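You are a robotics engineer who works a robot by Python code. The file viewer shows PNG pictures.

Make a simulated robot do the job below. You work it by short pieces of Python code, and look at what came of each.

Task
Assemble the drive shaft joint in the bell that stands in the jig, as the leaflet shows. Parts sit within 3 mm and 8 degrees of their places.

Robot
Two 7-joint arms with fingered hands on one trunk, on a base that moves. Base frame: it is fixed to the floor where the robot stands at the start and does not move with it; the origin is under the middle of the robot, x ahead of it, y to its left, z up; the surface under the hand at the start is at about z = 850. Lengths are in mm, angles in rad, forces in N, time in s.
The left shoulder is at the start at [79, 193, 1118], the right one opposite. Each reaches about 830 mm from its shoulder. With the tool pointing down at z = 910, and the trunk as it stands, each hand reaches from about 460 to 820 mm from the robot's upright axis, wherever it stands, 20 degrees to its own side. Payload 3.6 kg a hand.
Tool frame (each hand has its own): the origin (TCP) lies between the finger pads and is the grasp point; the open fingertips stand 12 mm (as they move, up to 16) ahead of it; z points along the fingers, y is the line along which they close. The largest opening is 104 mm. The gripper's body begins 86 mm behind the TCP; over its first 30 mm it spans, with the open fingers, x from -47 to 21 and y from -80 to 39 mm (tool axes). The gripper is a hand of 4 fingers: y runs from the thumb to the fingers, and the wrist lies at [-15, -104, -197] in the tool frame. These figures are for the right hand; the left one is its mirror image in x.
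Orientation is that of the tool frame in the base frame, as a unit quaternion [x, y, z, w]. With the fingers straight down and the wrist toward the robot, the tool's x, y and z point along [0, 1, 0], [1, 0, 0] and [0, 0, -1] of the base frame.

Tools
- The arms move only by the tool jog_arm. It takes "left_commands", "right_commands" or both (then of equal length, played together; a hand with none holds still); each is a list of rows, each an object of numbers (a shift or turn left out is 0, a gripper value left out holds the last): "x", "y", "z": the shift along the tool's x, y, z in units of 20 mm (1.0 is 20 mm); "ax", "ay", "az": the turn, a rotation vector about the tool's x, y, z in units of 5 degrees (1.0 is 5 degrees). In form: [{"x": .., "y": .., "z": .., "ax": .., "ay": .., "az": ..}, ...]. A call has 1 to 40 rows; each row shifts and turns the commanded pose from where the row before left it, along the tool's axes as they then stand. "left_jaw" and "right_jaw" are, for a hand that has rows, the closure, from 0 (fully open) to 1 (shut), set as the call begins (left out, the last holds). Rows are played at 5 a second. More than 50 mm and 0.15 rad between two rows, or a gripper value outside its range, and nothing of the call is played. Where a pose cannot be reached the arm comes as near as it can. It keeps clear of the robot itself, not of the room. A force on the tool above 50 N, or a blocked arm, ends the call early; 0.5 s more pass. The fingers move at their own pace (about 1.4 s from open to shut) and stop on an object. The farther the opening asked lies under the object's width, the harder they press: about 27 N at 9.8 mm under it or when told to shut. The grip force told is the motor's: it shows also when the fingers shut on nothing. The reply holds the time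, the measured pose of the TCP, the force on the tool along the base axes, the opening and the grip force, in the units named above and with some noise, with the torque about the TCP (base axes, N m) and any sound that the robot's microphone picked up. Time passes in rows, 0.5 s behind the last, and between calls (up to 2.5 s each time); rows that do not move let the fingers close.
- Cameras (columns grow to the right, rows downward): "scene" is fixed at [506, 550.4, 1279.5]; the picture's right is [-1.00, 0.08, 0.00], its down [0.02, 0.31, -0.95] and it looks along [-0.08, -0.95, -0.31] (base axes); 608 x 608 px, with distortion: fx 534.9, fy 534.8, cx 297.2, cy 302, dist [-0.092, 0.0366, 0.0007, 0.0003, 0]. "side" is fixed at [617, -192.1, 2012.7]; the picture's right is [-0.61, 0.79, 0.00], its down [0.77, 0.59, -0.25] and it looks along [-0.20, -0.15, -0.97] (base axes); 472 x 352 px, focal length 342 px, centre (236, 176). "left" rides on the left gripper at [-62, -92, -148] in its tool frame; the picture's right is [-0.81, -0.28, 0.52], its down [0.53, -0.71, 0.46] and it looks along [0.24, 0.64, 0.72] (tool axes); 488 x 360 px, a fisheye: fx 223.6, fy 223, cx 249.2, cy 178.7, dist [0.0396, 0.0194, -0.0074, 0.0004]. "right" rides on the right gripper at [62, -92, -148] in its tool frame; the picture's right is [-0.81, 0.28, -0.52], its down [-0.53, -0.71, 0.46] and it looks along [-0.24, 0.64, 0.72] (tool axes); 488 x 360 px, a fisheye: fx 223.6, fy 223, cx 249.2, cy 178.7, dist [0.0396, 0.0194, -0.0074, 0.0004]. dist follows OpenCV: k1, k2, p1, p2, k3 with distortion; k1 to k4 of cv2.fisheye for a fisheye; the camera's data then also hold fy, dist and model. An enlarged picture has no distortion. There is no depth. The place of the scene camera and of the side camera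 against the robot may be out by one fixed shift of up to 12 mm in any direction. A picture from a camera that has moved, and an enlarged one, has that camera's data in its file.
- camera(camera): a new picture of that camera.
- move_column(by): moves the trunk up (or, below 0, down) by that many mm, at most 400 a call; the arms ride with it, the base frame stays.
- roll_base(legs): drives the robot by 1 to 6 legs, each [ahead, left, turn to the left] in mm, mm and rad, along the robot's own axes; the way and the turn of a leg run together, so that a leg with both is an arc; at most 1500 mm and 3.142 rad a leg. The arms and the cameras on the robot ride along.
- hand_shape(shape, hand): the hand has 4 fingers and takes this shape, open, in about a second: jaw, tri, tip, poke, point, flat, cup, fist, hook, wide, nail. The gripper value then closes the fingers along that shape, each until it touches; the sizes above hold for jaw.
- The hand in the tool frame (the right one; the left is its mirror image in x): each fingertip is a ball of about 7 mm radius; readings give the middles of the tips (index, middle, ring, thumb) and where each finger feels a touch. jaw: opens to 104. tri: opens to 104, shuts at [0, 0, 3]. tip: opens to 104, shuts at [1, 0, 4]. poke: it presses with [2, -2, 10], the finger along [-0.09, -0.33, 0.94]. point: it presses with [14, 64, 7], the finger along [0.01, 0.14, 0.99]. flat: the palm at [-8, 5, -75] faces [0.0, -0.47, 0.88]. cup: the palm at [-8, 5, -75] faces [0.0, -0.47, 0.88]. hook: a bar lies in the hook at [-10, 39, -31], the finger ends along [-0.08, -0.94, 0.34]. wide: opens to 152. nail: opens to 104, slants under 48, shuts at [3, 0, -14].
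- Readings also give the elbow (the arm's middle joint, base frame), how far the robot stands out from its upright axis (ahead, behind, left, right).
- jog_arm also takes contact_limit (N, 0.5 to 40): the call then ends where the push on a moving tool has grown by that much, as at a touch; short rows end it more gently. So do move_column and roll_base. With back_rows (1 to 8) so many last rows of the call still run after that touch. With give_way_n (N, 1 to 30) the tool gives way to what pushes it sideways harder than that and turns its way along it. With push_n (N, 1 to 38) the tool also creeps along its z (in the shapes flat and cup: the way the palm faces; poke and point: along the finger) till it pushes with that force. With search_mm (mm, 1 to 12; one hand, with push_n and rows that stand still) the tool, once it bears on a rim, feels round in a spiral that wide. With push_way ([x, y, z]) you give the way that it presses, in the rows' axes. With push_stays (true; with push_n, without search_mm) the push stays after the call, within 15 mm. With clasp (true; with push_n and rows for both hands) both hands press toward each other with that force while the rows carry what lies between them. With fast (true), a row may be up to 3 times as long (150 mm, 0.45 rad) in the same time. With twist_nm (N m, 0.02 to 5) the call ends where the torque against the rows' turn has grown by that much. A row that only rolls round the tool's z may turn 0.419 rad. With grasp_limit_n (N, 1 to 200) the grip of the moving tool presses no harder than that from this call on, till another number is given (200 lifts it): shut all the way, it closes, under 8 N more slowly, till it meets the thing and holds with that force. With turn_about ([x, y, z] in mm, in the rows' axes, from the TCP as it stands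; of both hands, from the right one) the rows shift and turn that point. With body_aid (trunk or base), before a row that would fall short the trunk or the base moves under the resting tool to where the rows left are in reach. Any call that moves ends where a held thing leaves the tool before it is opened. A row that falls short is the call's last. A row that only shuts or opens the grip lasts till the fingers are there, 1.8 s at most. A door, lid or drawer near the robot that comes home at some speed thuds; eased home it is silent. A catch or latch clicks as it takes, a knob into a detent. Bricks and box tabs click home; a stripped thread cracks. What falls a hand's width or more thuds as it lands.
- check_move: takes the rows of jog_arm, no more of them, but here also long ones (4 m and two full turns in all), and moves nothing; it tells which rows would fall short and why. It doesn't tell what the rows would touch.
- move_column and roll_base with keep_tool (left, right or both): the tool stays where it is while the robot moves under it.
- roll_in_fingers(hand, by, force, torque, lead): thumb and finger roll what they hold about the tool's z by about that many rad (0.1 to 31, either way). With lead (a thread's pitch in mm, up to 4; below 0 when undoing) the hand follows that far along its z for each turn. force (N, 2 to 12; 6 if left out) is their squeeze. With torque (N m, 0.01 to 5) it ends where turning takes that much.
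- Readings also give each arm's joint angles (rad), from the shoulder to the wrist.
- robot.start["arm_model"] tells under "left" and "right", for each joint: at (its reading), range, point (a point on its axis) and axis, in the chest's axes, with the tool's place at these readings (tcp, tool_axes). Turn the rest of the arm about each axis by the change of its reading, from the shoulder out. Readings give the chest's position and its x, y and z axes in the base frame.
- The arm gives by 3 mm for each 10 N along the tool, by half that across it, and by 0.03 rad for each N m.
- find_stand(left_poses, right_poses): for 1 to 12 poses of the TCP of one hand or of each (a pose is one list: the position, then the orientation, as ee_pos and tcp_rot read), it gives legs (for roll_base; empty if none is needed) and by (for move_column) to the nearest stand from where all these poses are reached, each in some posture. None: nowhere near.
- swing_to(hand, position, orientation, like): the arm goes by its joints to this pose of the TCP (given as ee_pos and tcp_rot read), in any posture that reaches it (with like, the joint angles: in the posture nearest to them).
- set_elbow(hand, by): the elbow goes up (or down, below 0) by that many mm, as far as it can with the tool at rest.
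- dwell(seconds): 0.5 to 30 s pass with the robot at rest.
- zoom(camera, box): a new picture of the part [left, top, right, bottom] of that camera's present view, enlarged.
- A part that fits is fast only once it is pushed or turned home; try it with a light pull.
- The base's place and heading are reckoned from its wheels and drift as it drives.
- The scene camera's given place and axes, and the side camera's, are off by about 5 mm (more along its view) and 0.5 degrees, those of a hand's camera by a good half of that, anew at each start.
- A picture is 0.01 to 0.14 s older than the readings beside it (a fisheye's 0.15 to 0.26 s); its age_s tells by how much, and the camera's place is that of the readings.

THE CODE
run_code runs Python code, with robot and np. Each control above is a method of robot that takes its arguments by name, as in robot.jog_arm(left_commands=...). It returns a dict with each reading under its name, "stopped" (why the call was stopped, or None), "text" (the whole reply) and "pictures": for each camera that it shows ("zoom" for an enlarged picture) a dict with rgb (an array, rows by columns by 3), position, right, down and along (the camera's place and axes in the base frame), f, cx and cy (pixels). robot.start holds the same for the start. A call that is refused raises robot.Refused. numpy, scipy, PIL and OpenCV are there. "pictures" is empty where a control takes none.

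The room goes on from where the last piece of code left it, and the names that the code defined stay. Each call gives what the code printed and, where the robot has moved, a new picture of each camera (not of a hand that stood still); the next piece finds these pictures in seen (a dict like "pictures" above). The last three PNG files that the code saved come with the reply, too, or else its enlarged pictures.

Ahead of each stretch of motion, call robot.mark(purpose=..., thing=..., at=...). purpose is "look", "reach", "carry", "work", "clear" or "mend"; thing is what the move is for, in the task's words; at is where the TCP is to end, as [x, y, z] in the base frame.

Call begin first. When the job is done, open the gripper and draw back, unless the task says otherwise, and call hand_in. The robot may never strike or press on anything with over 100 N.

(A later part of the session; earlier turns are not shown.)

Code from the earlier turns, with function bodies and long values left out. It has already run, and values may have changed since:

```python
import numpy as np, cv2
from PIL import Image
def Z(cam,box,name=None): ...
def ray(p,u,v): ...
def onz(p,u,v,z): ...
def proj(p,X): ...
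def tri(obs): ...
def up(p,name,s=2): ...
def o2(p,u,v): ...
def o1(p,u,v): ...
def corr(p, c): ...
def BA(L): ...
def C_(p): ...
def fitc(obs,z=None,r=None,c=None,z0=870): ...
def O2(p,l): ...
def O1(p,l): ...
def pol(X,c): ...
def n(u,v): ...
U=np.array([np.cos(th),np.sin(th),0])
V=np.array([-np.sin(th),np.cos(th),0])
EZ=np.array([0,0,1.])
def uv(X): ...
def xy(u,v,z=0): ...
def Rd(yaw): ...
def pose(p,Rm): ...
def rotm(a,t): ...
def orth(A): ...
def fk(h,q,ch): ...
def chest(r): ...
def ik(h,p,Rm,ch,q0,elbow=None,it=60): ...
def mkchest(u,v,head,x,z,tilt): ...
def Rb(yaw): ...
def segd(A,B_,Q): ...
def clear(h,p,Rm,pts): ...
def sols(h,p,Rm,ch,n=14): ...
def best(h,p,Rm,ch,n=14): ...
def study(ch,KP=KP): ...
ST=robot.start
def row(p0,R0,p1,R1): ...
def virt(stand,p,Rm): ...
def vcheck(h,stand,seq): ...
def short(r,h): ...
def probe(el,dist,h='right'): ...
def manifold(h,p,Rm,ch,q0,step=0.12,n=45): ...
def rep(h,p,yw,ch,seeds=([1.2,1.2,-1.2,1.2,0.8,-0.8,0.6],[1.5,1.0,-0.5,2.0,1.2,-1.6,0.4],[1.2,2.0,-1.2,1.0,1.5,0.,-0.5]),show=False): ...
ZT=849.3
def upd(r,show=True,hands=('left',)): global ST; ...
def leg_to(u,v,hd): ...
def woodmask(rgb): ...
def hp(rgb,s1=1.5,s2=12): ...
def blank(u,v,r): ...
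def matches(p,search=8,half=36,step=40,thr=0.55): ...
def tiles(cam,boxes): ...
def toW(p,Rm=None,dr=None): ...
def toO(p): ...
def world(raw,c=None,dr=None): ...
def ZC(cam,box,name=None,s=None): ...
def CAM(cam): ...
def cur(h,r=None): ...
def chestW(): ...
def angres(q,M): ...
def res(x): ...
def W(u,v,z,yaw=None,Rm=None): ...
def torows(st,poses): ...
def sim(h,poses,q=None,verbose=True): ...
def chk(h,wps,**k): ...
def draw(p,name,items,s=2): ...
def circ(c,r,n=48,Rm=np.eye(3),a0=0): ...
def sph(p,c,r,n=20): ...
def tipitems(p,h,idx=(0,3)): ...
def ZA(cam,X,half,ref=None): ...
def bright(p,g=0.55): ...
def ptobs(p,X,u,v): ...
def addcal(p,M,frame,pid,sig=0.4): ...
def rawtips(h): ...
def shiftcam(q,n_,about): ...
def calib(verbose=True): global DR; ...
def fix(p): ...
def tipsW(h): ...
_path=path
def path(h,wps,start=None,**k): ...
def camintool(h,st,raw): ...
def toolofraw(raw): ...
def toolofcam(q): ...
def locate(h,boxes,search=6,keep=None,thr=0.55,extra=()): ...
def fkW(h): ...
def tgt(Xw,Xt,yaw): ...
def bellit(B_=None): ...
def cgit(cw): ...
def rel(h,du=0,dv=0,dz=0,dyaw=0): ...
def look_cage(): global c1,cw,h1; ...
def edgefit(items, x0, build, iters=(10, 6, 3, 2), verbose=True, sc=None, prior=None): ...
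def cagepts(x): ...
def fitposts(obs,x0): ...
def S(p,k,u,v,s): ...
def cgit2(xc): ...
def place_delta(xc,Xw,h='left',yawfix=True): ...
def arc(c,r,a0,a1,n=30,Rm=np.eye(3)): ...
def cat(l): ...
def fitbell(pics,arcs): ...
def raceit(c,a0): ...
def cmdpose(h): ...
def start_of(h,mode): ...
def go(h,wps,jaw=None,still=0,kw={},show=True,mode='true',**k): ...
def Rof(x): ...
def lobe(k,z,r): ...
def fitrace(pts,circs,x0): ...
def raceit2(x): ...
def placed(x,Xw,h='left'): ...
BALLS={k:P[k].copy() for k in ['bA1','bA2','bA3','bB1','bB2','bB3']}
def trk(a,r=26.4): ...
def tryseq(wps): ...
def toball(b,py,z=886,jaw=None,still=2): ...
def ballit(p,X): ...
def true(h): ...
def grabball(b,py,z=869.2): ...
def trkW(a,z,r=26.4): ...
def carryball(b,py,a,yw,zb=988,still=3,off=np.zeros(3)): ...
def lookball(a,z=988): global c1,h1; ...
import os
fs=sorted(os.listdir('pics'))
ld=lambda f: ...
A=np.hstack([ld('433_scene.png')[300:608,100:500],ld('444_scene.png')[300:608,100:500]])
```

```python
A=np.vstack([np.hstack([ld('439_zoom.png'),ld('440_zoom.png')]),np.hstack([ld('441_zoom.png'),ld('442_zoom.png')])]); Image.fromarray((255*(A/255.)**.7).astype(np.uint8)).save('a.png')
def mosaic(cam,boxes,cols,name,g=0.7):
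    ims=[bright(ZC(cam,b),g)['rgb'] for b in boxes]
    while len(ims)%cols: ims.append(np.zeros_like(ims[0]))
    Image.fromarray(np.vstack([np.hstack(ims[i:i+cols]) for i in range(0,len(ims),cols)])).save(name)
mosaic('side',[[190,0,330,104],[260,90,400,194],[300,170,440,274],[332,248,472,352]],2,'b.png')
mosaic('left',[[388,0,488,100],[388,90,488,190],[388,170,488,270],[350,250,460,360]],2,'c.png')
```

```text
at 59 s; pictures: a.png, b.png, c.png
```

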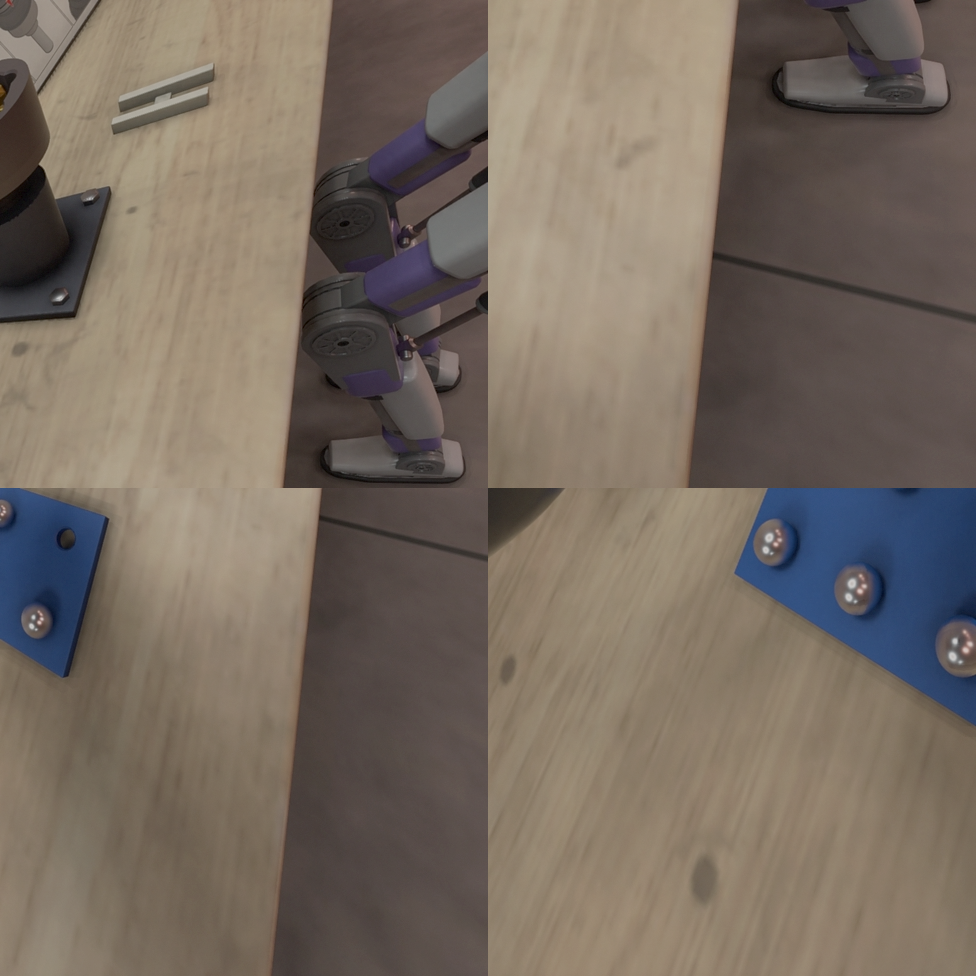

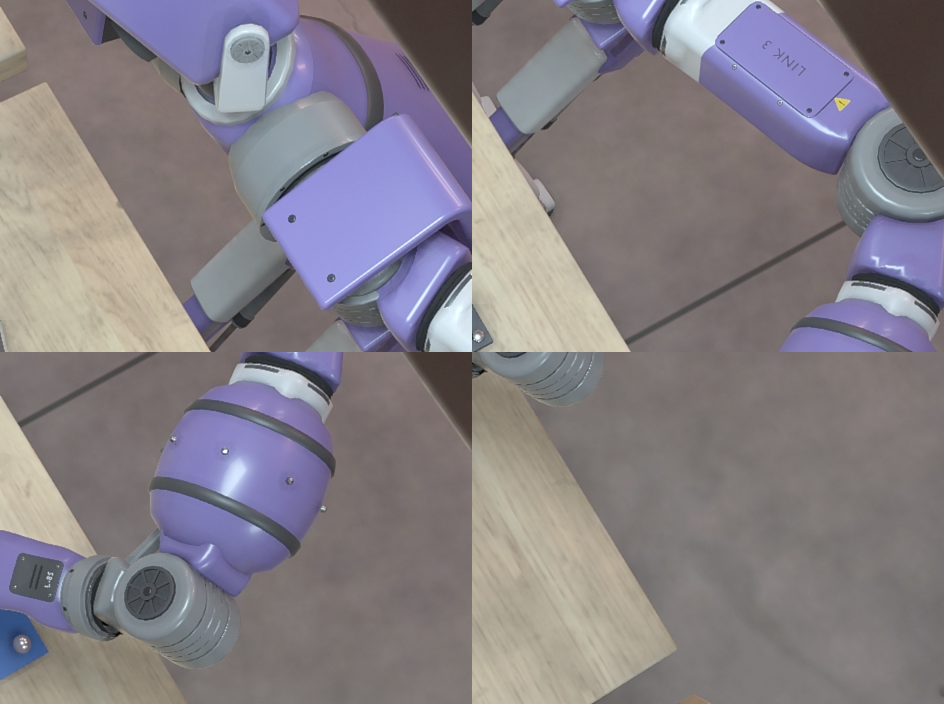

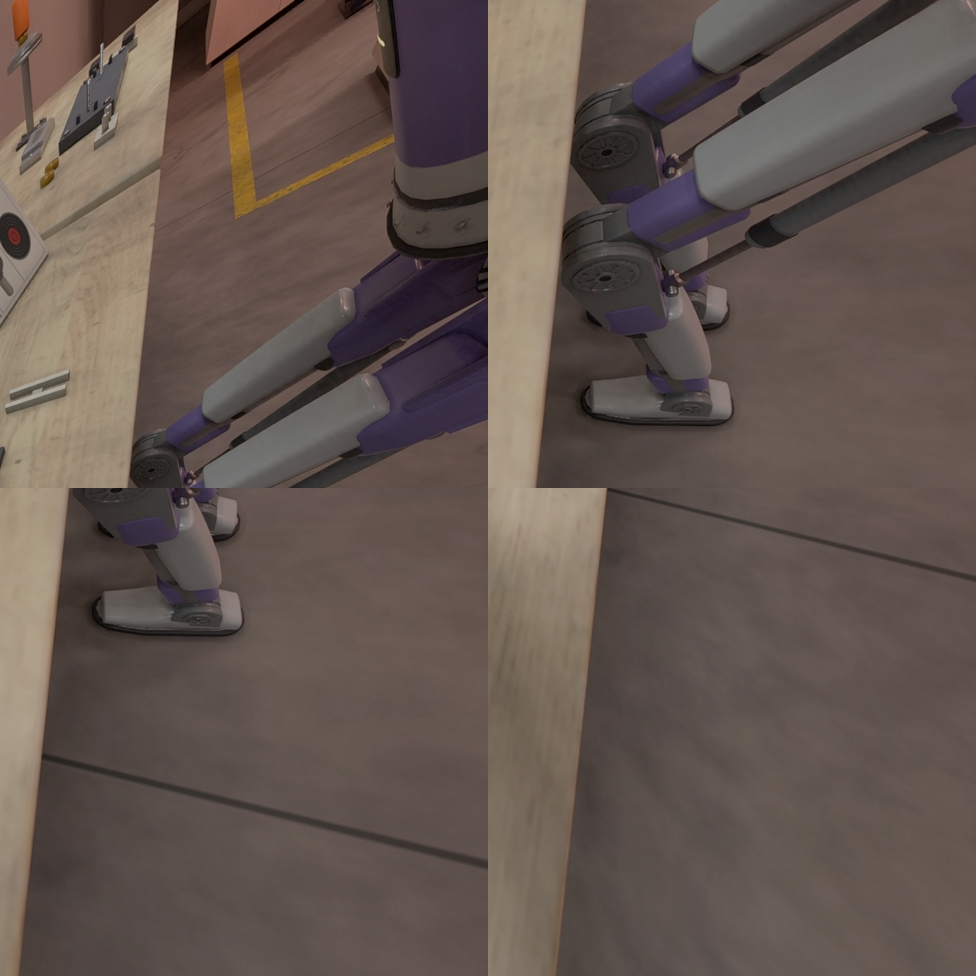

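```python
mosaic('scene',[[430,280,608,458],[390,430,568,608],[520,430,608,608],[430,230,608,360]],2,'a.png')
up(bright(CAM('right'),.7),'b.png',2)
mosaic('left',[[0,240,140,360],[100,200,220,360],[150,0,290,140],[0,0,150,150]],2,'c.png')
print(robot.camera(camera='side')['text'])
```

```text
taken
at 59 s; pictures: a.png, b.png, c.png
```

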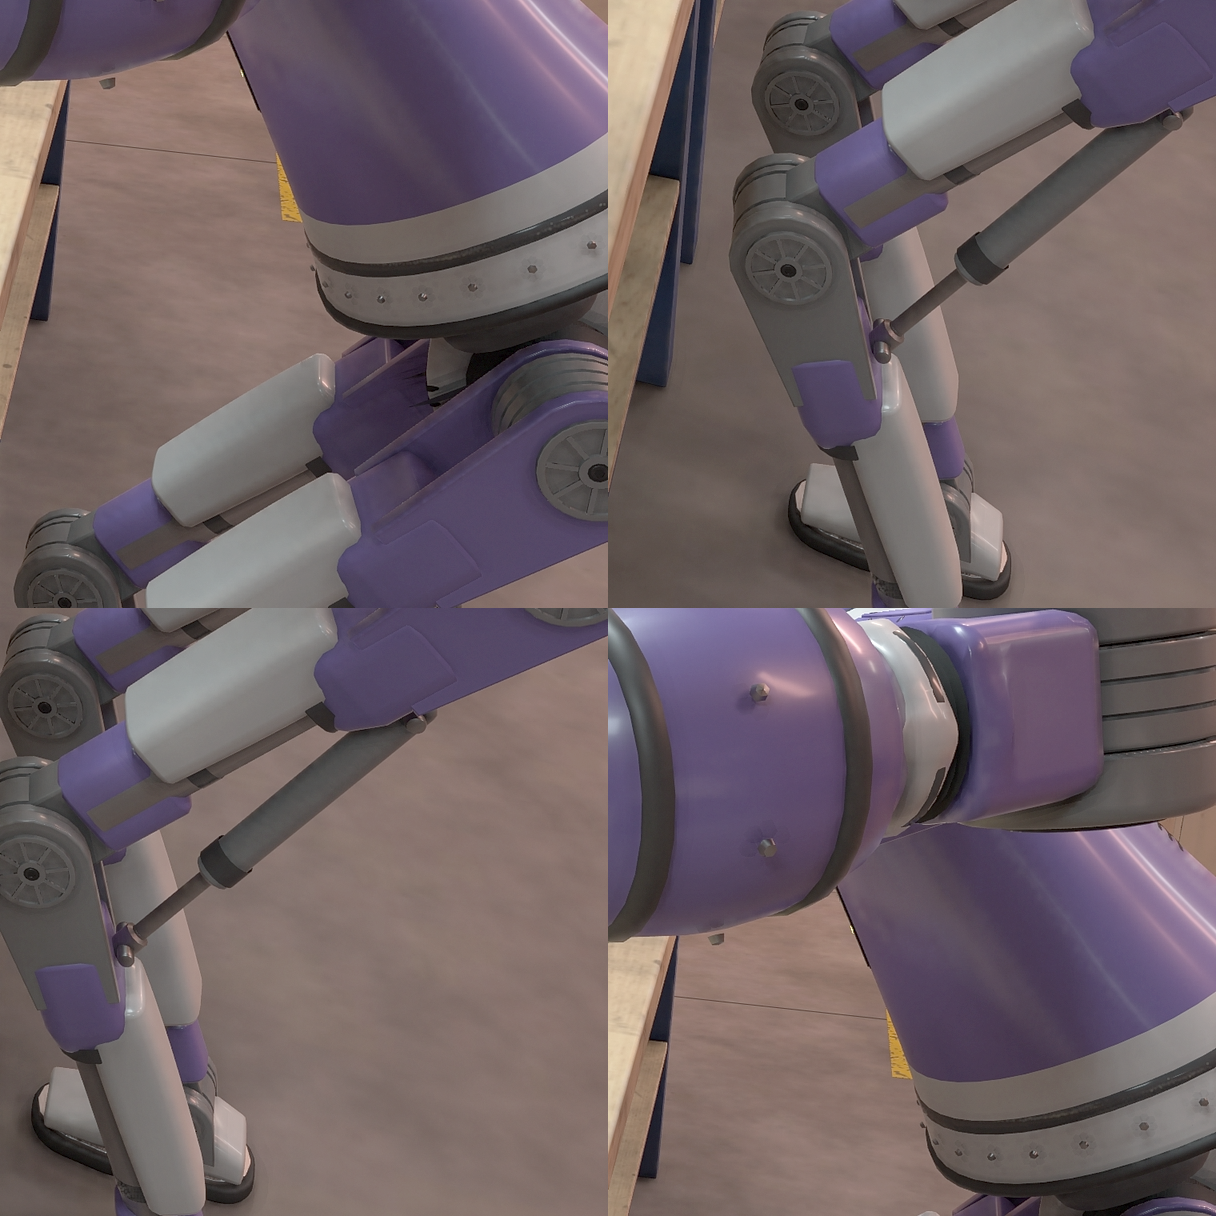

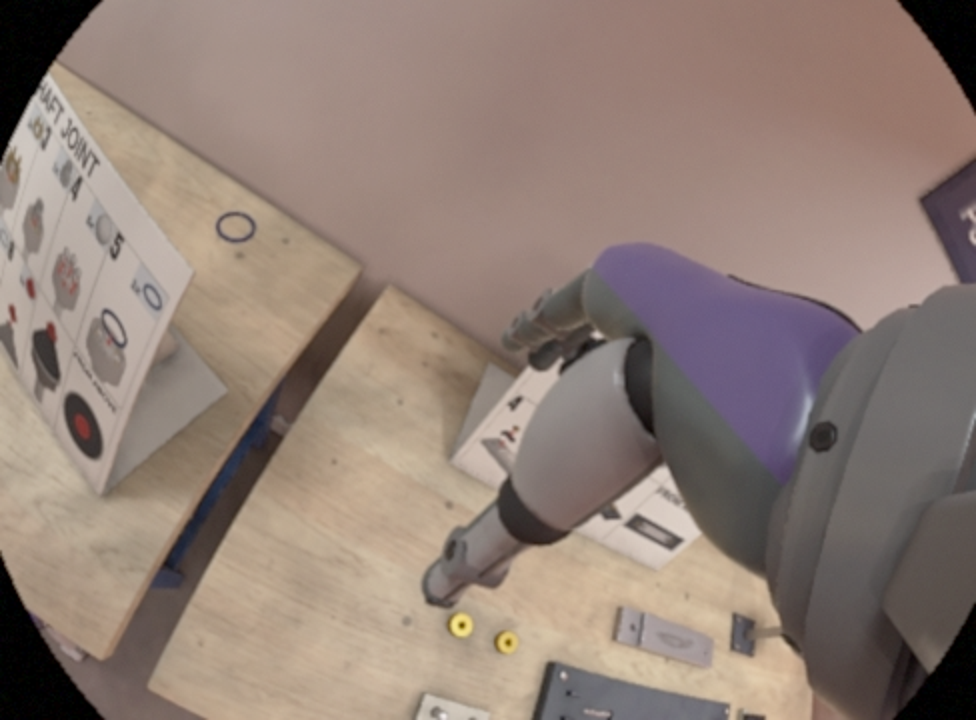

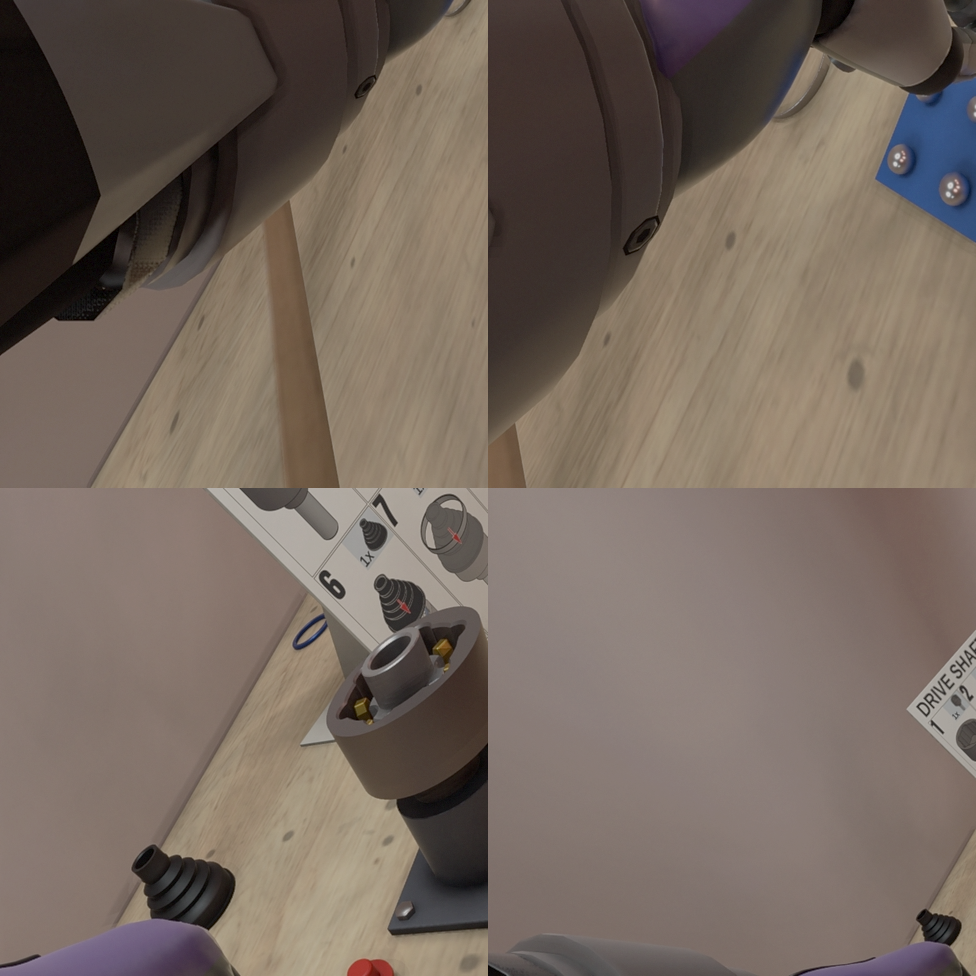

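```python
mosaic('scene',[[270,310,360,410],[0,400,208,608],[180,430,400,608],[0,290,200,440]],2,'a.png')
mosaic('side',[[130,260,254,352],[240,260,364,352],[60,90,184,182],[215,140,285,192]],2,'b.png',0.9)
```

```text
at 59 s; pictures: a.png, b.png
```

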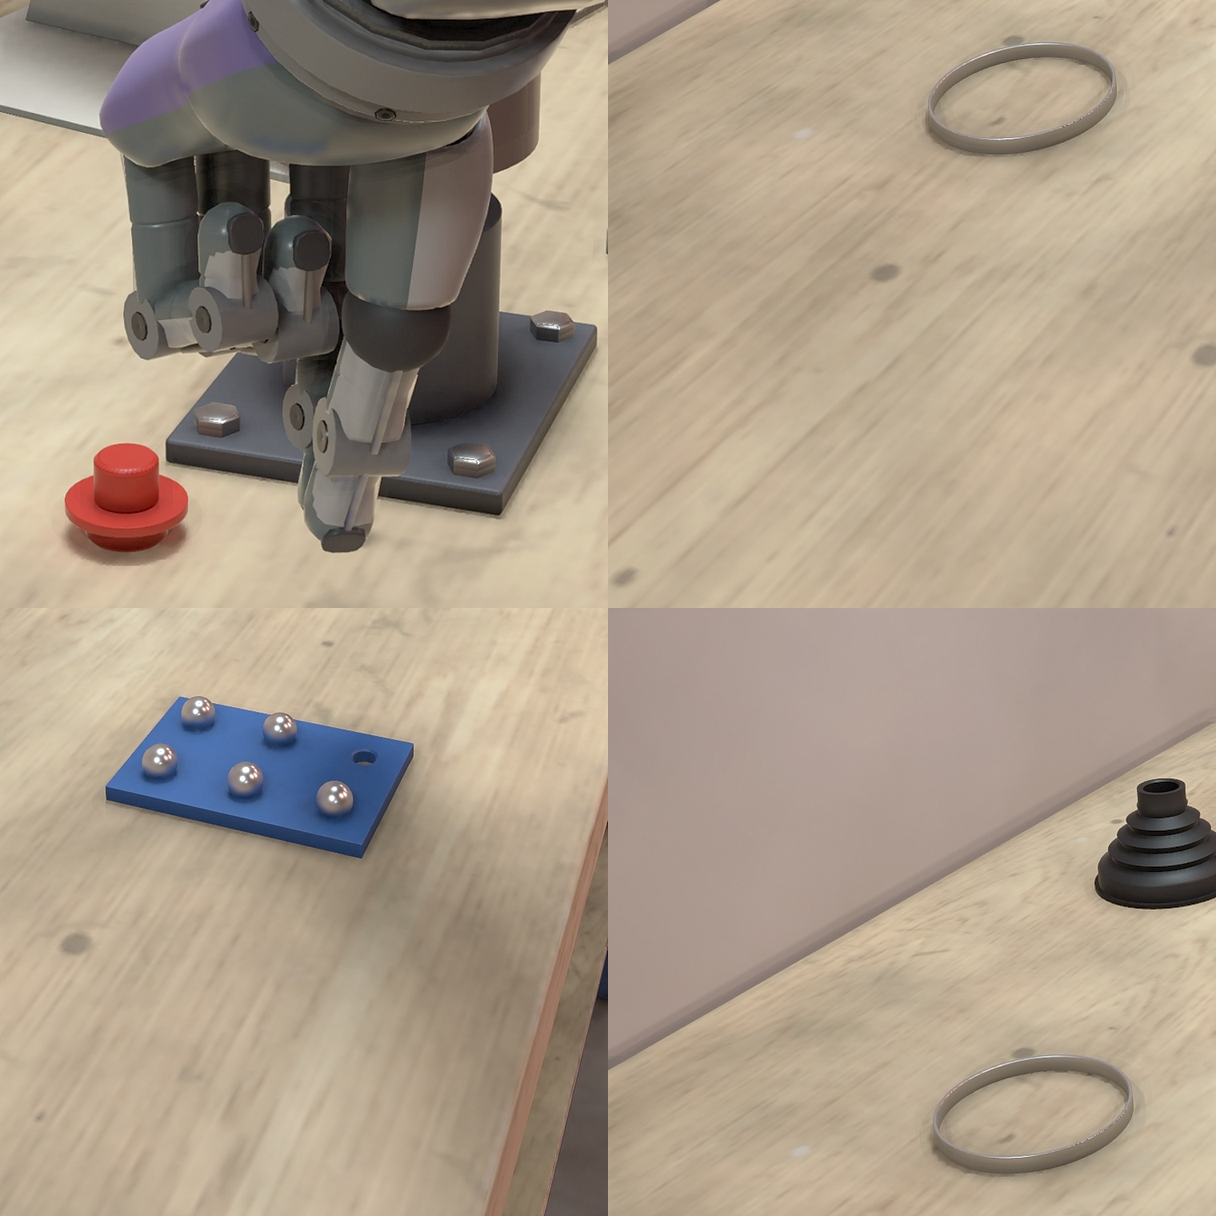

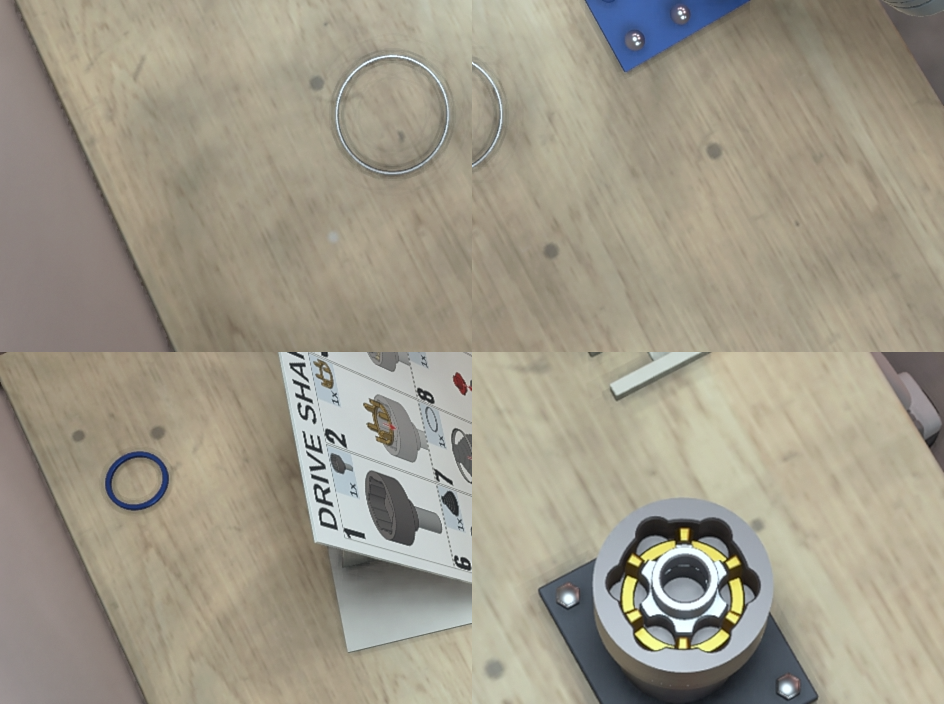

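```python
r=upd(robot.dwell(seconds=0.5)); print(r['text'][-300:])
def diff(a,b):
    a=cv2.GaussianBlur(a.astype(np.float32),(0,0),0.7); b=cv2.GaussianBlur(b.astype(np.float32),(0,0),0.7); d=a-b; d-=cv2.medianBlur(d,5)*0+cv2.GaussianBlur(d,(0,0),6); return np.clip(np.abs(d).max(2)*12,0,255).astype(np.uint8)
Image.fromarray(diff(ld('433_side.png'),CAM('side')['rgb'])).resize((944,704)).save('a.png')
Image.fromarray(diff(ld('433_scene.png'),CAM('scene')['rgb'])).resize((912,912)).save('b.png')
```

```text
stopped: None t 59.4
left uv [436.21  95.14 948.86] yaw -47.3 tilt [0.3  0.28] F [0.1, -0.6, 0.2] T [0.02, -0.03, 0.02] gap 0.1 grip 4.8 elbow [ 142.    5. 1167.] q [ 1.68  1.97 -1.27  1.39  2.4  -1.4  -1.48]
  tips [[-2.4, 2.3, 4.5], [9.2, -1.5, -57.3], [25.1, -4.9, -63.5], [0.6, -6.9, 2.7]]
  extra {'left_mean force': [0.13, -0.23, 0.19], 'right_mean force': [0.14, -0.1, -0.06]}
7]
right_elbow: [-166.9, -987.5, 1227.9]
trunk travel left (down, up): [-348.0, 188.0]
robot x, y, heading: [-53.7, -512.2, -0.391]
stands out: [466.0, 274.0, 731.0, 557.0]
chest position: [4.3, -531.6, 1126.5]
chest axes: [[0.7847, -0.3285, -0.5257], [0.3862, 0.9224, 0.0], [0.4849, -0.203, 0.8507]]
at 59 s; pictures: scene, side, a.png, b.png
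```

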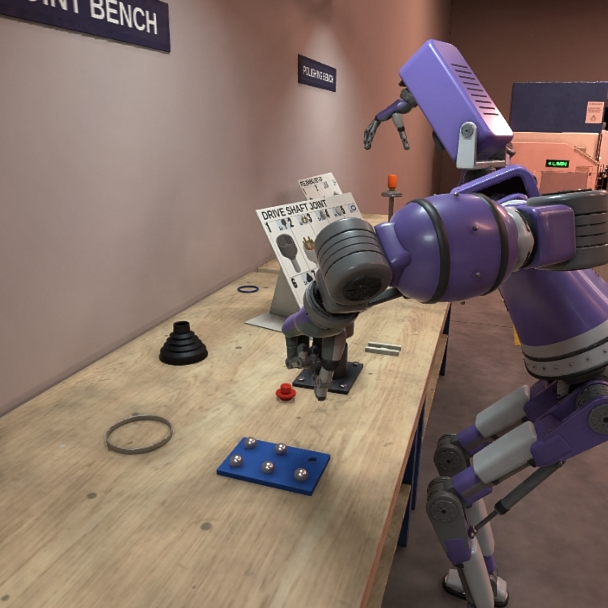

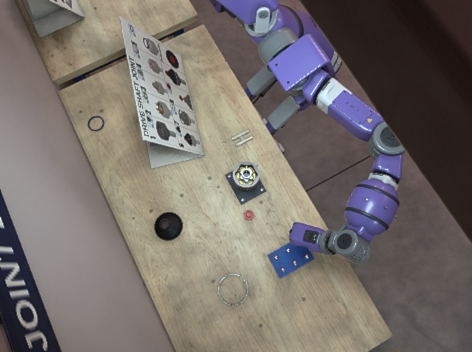

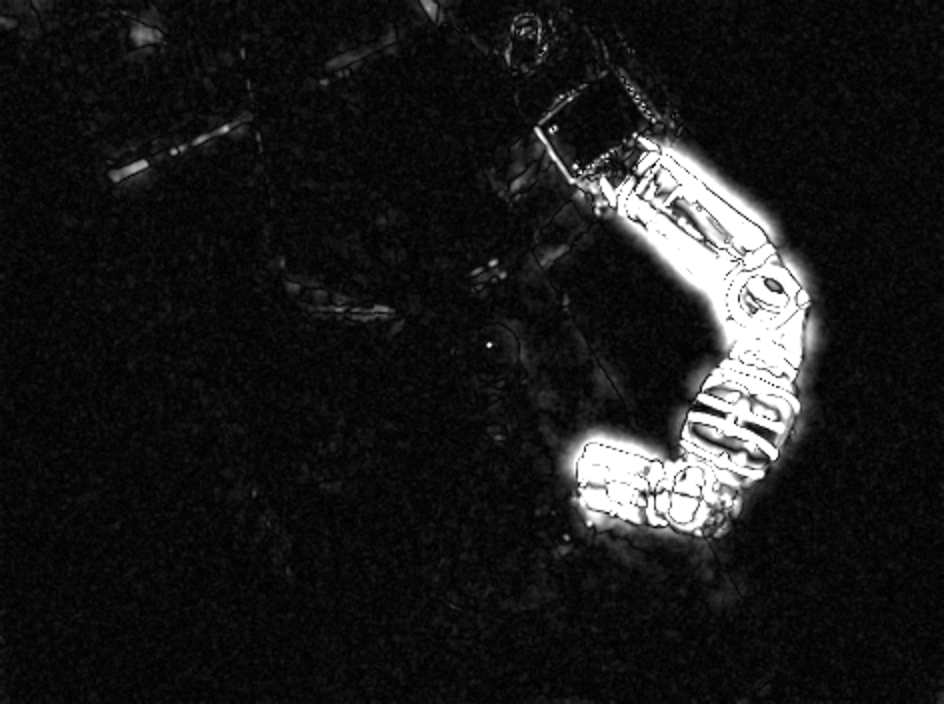

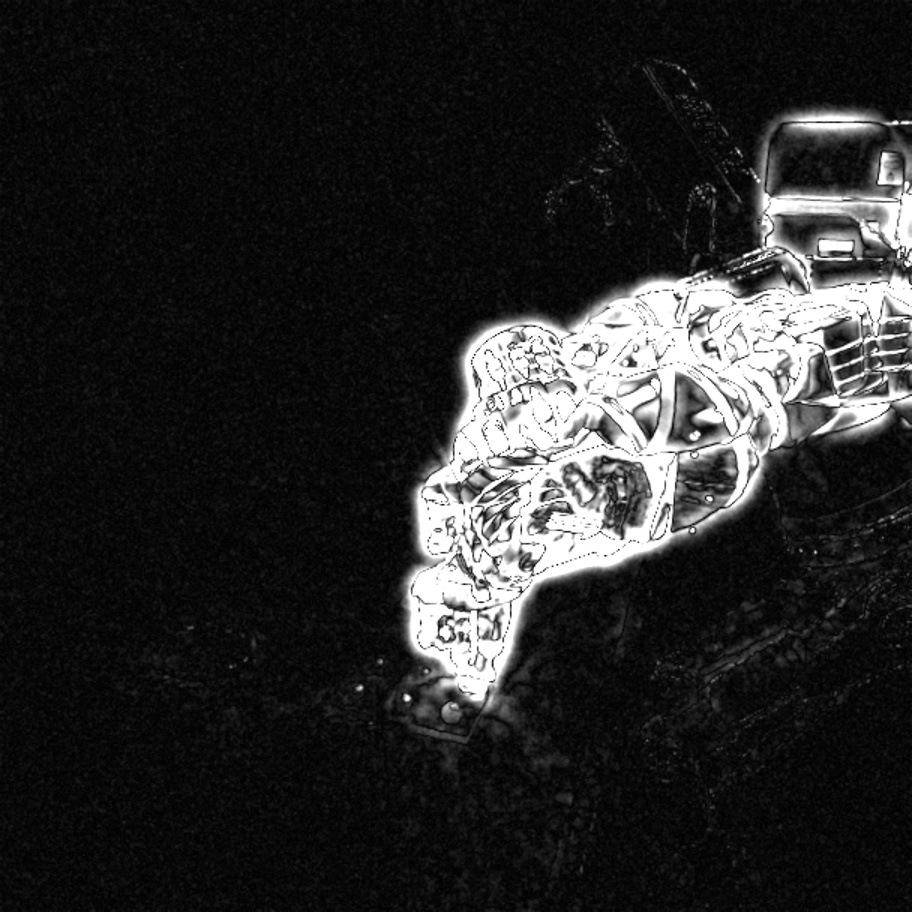

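```python
def topview(p,u0,u1,v0,v1,z,res):
    gu,gv=np.meshgrid(np.arange(u1,u0,-res),np.arange(v1,v0,-res),indexing='ij')
    X=(gu[...,None]*U+gv[...,None]*V+z*EZ).reshape(-1,3); m=proj(p,X).astype(np.float32)
    d=X-p['position']; m[(d@p['along'])<0.25*np.linalg.norm(d,axis=1)]=-100
    m=m.reshape(*gu.shape,2); return cv2.remap(p['rgb'],m[...,0],m[...,1],cv2.INTER_LINEAR)
cams=[CAM(c) for c in('side','scene','left')]
Image.fromarray(np.hstack([topview(bright(p,.8),300,1000,-100,700,ZT,2) for p in cams])).save('a.png')
Image.fromarray(np.hstack([topview(bright(p,.7),-2000,1000,-2500,1500,0,10) for p in cams])).save('b.png')
```

```text
at 59 s; pictures: a.png, b.png
```

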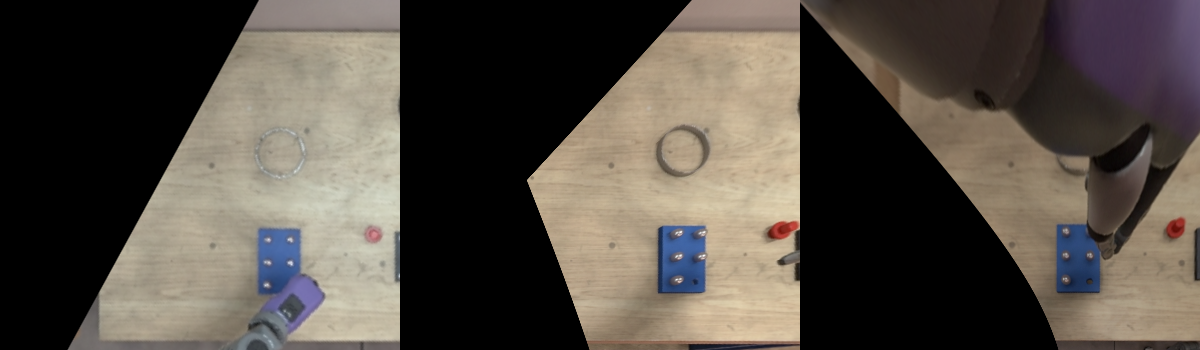

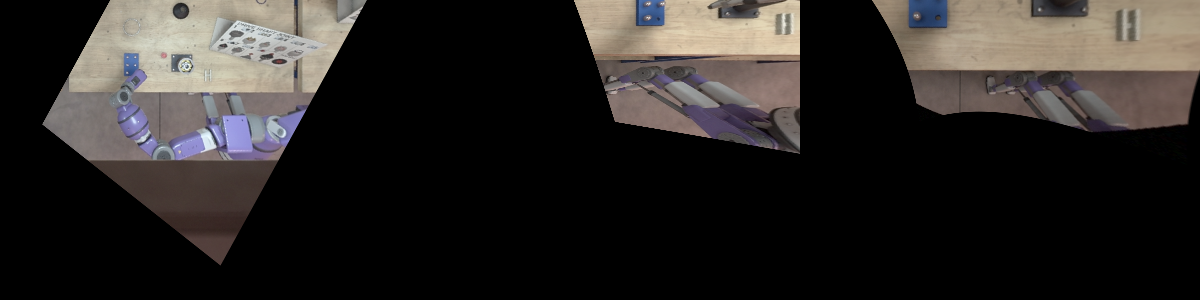

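```python
def go2(wl,wr,jl=None,jr=None,still=2,kw={},ml='cmd',mr='cmd',**k):
    a={}
    rl=torows(*_path('left',wl,start=start_of('left',ml),**k)); rr=torows(*_path('right',wr,start=start_of('right',mr),**k))
    n=max(len(rl),len(rr))+still
    rl+=[dict(x=0)]*(n-len(rl)); rr+=[dict(x=0)]*(n-len(rr))
    c=robot.check_move(left_commands=rl,right_commands=rr); print(short(c,'left'),short(c,'right'))
    if short(c,'left')!='ok' or short(c,'right')!='ok': return
    a=dict(left_commands=rl,right_commands=rr,**kw)
    if jl is not None: a['left_jaw']=jl
    if jr is not None: a['right_jaw']=jr
    return upd(robot.jog_arm(**a),hands=('left','right'))
x=uv(BALLS['bA2']); pr=uv(cur('right')[0])
robot.mark(purpose='mend',thing='ball (look for the lost one, reach for the next)',at=[float(a) for a in toO(BALLS['bA2']+[0,0,22])])
go2([W(x[0]-4,x[1]-2,915,-10),W(x[0],x[1],885,-5)],[W(pr[0]+20,pr[1]+80,1235,50)],jl=0.69)
r1=CAM('right'); up(bright(r1,.8),'a.png')
Image.fromarray(topview(bright(ZA('right',xy(820,380,ZT),50,r1),.8),500,1000,0,750,ZT,1)).save('b.png')
```

```text
ok ok
stopped: None t 61.9
left uv [478.53 120.61 885.16] yaw -4.9 tilt [-0.1  -0.06] F [-0.5, -0.8, -0.4] T [-0.01, 0.03, -0.02] gap 32.3 grip 0.0 elbow [ 140.    3. 1180.] q [ 1.56  2.01 -1.41  1.57  2.32 -0.71 -0.85]
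  tips [[-0.6, 22.8, 3.8], [8.5, -3.8, -47.2], [24.8, -6.8, -54.6], [-0.1, -23.6, 3.8]]
right uv [ 565.45 -861.98 1235.96] yaw 50.0 tilt [-0.1   0.06] F [-1.1, -0.2, 0.5] T [0.01, 0.02, 0.02] gap 103.4 grip 0.1 elbow [ 286. -953. 1263.] q [ 0.4   2.01  0.75  1.38  2.38 -1.66 -0.59]
  tips [[6.4, 57.6, 2.8], [-11.4, 59.2, 3.8], [-28.4, 58.8, -0.4], [0.0, -58.9, 2.3]]
  extra {'left_mean force': [-0.24, 0.14, -0.31], 'right_mean force': [0.02, 0.19, 0.11], "left joints allow a turn about the tool's z of": [1.571, -0.524], "right joints allow a turn about the tool's z of": [2.618, -0.698]}
at 62 s; pictures: scene, right, left, side, a.png, b.png
```

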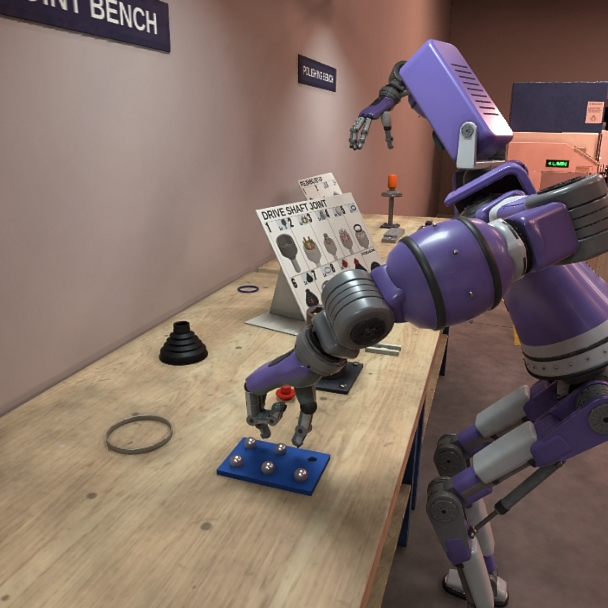

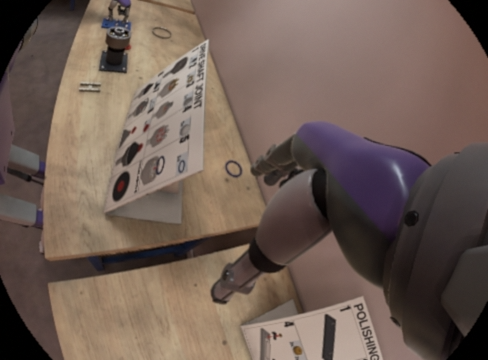

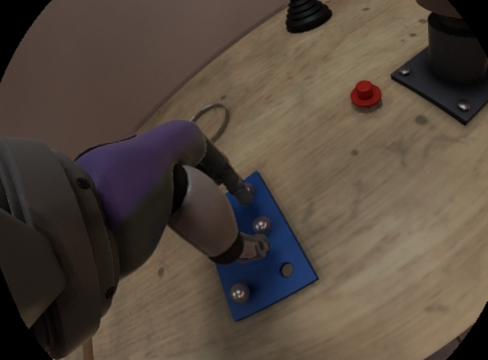

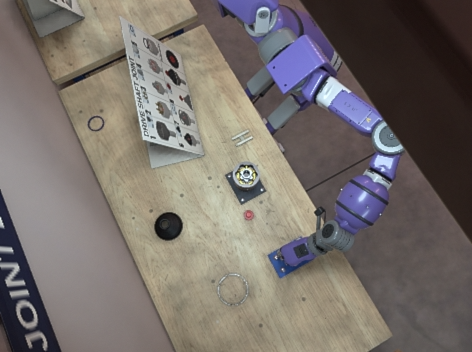

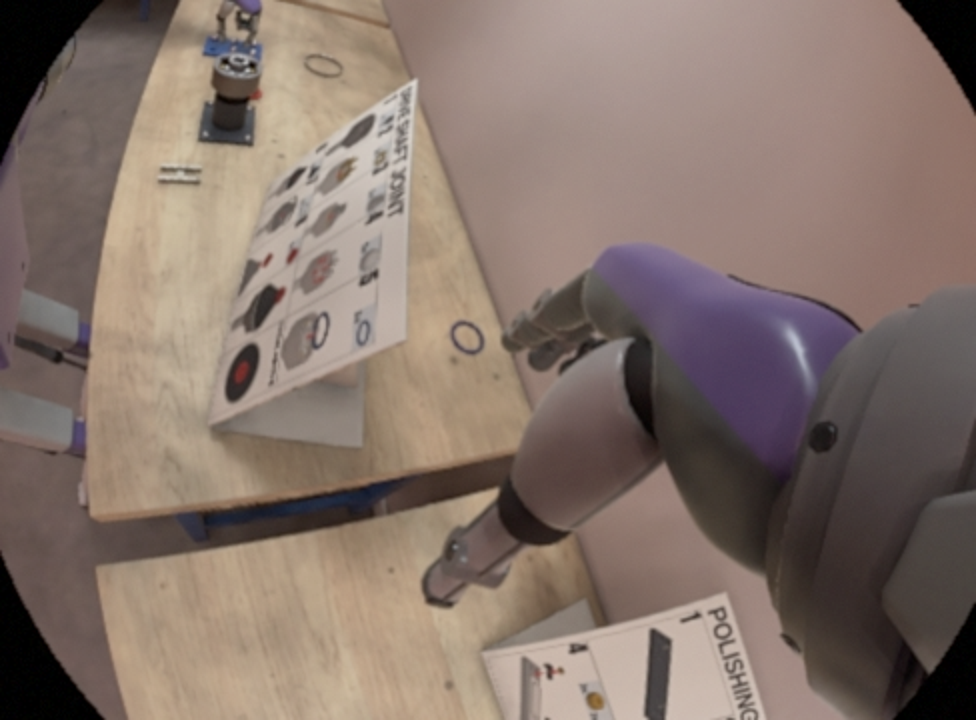

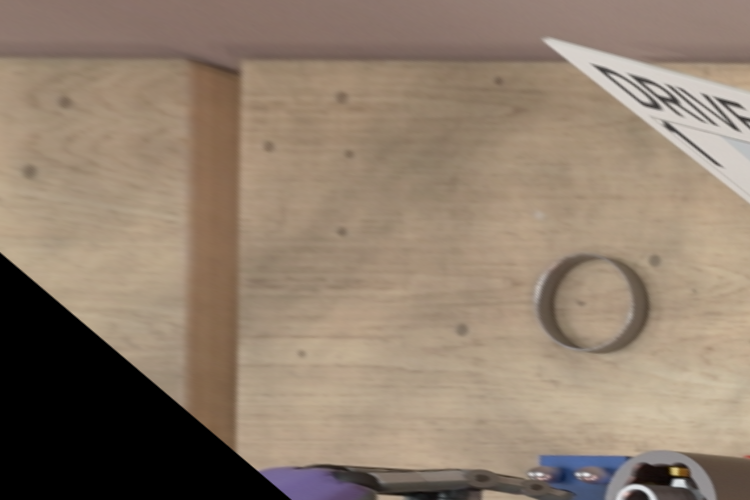

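```python
BXB=[[300,100,430,230],[320,220,460,360],[240,20,380,160],[100,260,230,360]]
locate('left',BXB,keep='left10')
b='bA2'
h1=fix(ZC('left',[215,165,305,265])); draw(bright(h1),'a.png',ballit(h1,BALLS[b])+tipitems(h1,'left'),1.6)
c1=ZA('scene',BALLS[b]+[0,0,10],35); draw(c1,'b.png',ballit(c1,BALLS[b])+tipitems(c1,'left'),1.3)
print(uv(cmdpose('left')[0]))
```

```text
locate [28, 16, 258, 24] shift uv [-1.43  0.29  1.1 ] rot [-0.05  0.05  0.04] rms [0.19, 0.22, 0.21, 0.42] true tcp [477.12 120.93 885.5 ] fk [478.84 121.34 885.81]
[478.21 121.87 885.16]
at 62 s; pictures: scene, side, a.png, b.png
```

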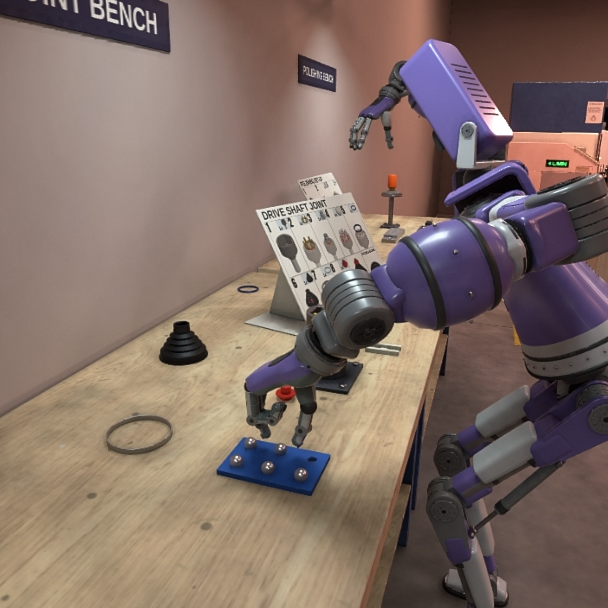

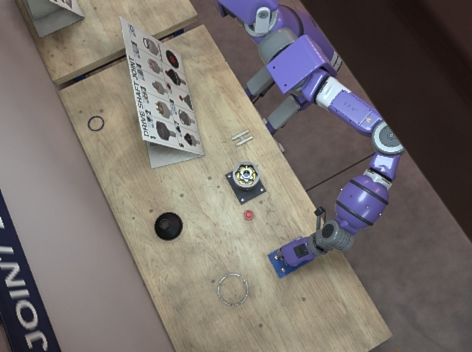

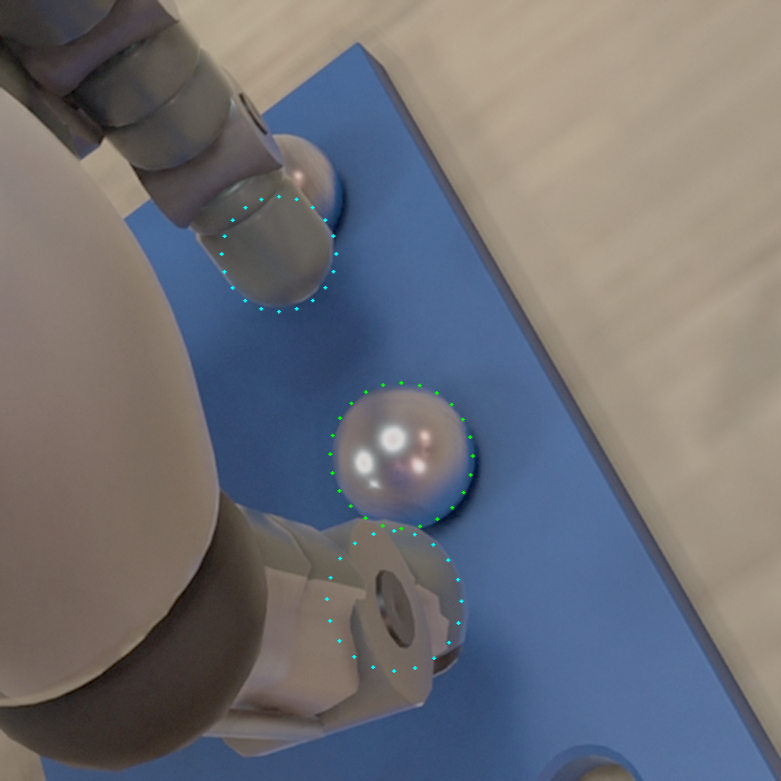

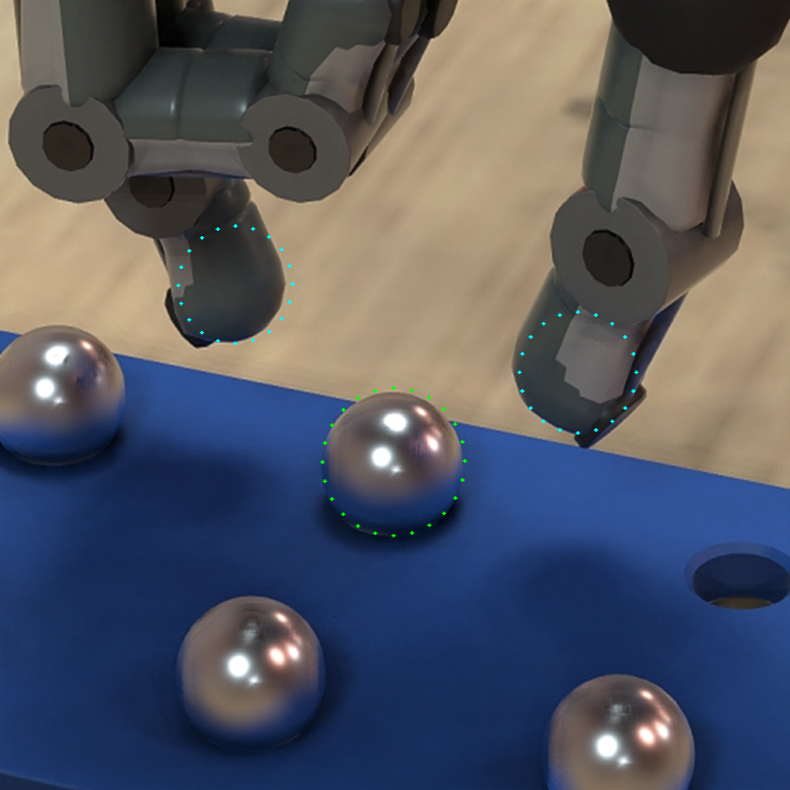

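```python
robot.mark(purpose='reach',thing='ball',at=[float(a) for a in toO(BALLS[b]+[0,0,6])])
go('left',[rel('left',0.1,0.2,-8),rel('left',0.1,0.2,-16.4)],vmax=6,ease=False,still=1,kw=dict(contact_limit=2.5),show=False); print(ST['stopped'],ST['left_ft_force'])
upd(robot.jog_arm(left_commands=[dict(x=0)]*5,left_jaw=0.885,grasp_limit_n=2.5))
def look2(X,n1='a.png',n2='b.png'):
    global h1,c1
    h1=ZC('left',[222,188,287,253]); up(bright(h1),n1,1)
    c1=ZA('scene',X,25); up(c1,n2,1)
look2(BALLS[b]+[0,0,6])
```

```text
None [0.3, -0.8, 0.4]
stopped: None t 64.4
left uv [479.51 121.13 869.26] yaw -5.0 tilt [ 0.06 -0.1 ] F [1.4, -0.5, 0.4] T [-0.02, 0.0, 0.02] gap 15.0 grip 2.2 elbow [ 143.    3. 1170.] q [ 1.58  1.99 -1.46  1.56  2.33 -0.68 -0.88]
  tips [[0.0, 13.8, 3.8], [7.6, -2.5, -53.0], [25.2, -6.6, -59.6], [-0.1, -13.3, 3.8]]
  extra {'left_mean force': [0.58, -0.19, 1.04], 'left_touch': [[-0.9, 10.2, 6.5], None, None, [0.5, -7.8, 4.1]], 'right_mean force': [-0.08, -0.06, -0.06], "left joints allow a turn about the tool's z of": [2.269, -0.524]}
at 64 s; pictures: scene, left, side, a.png, b.png
```

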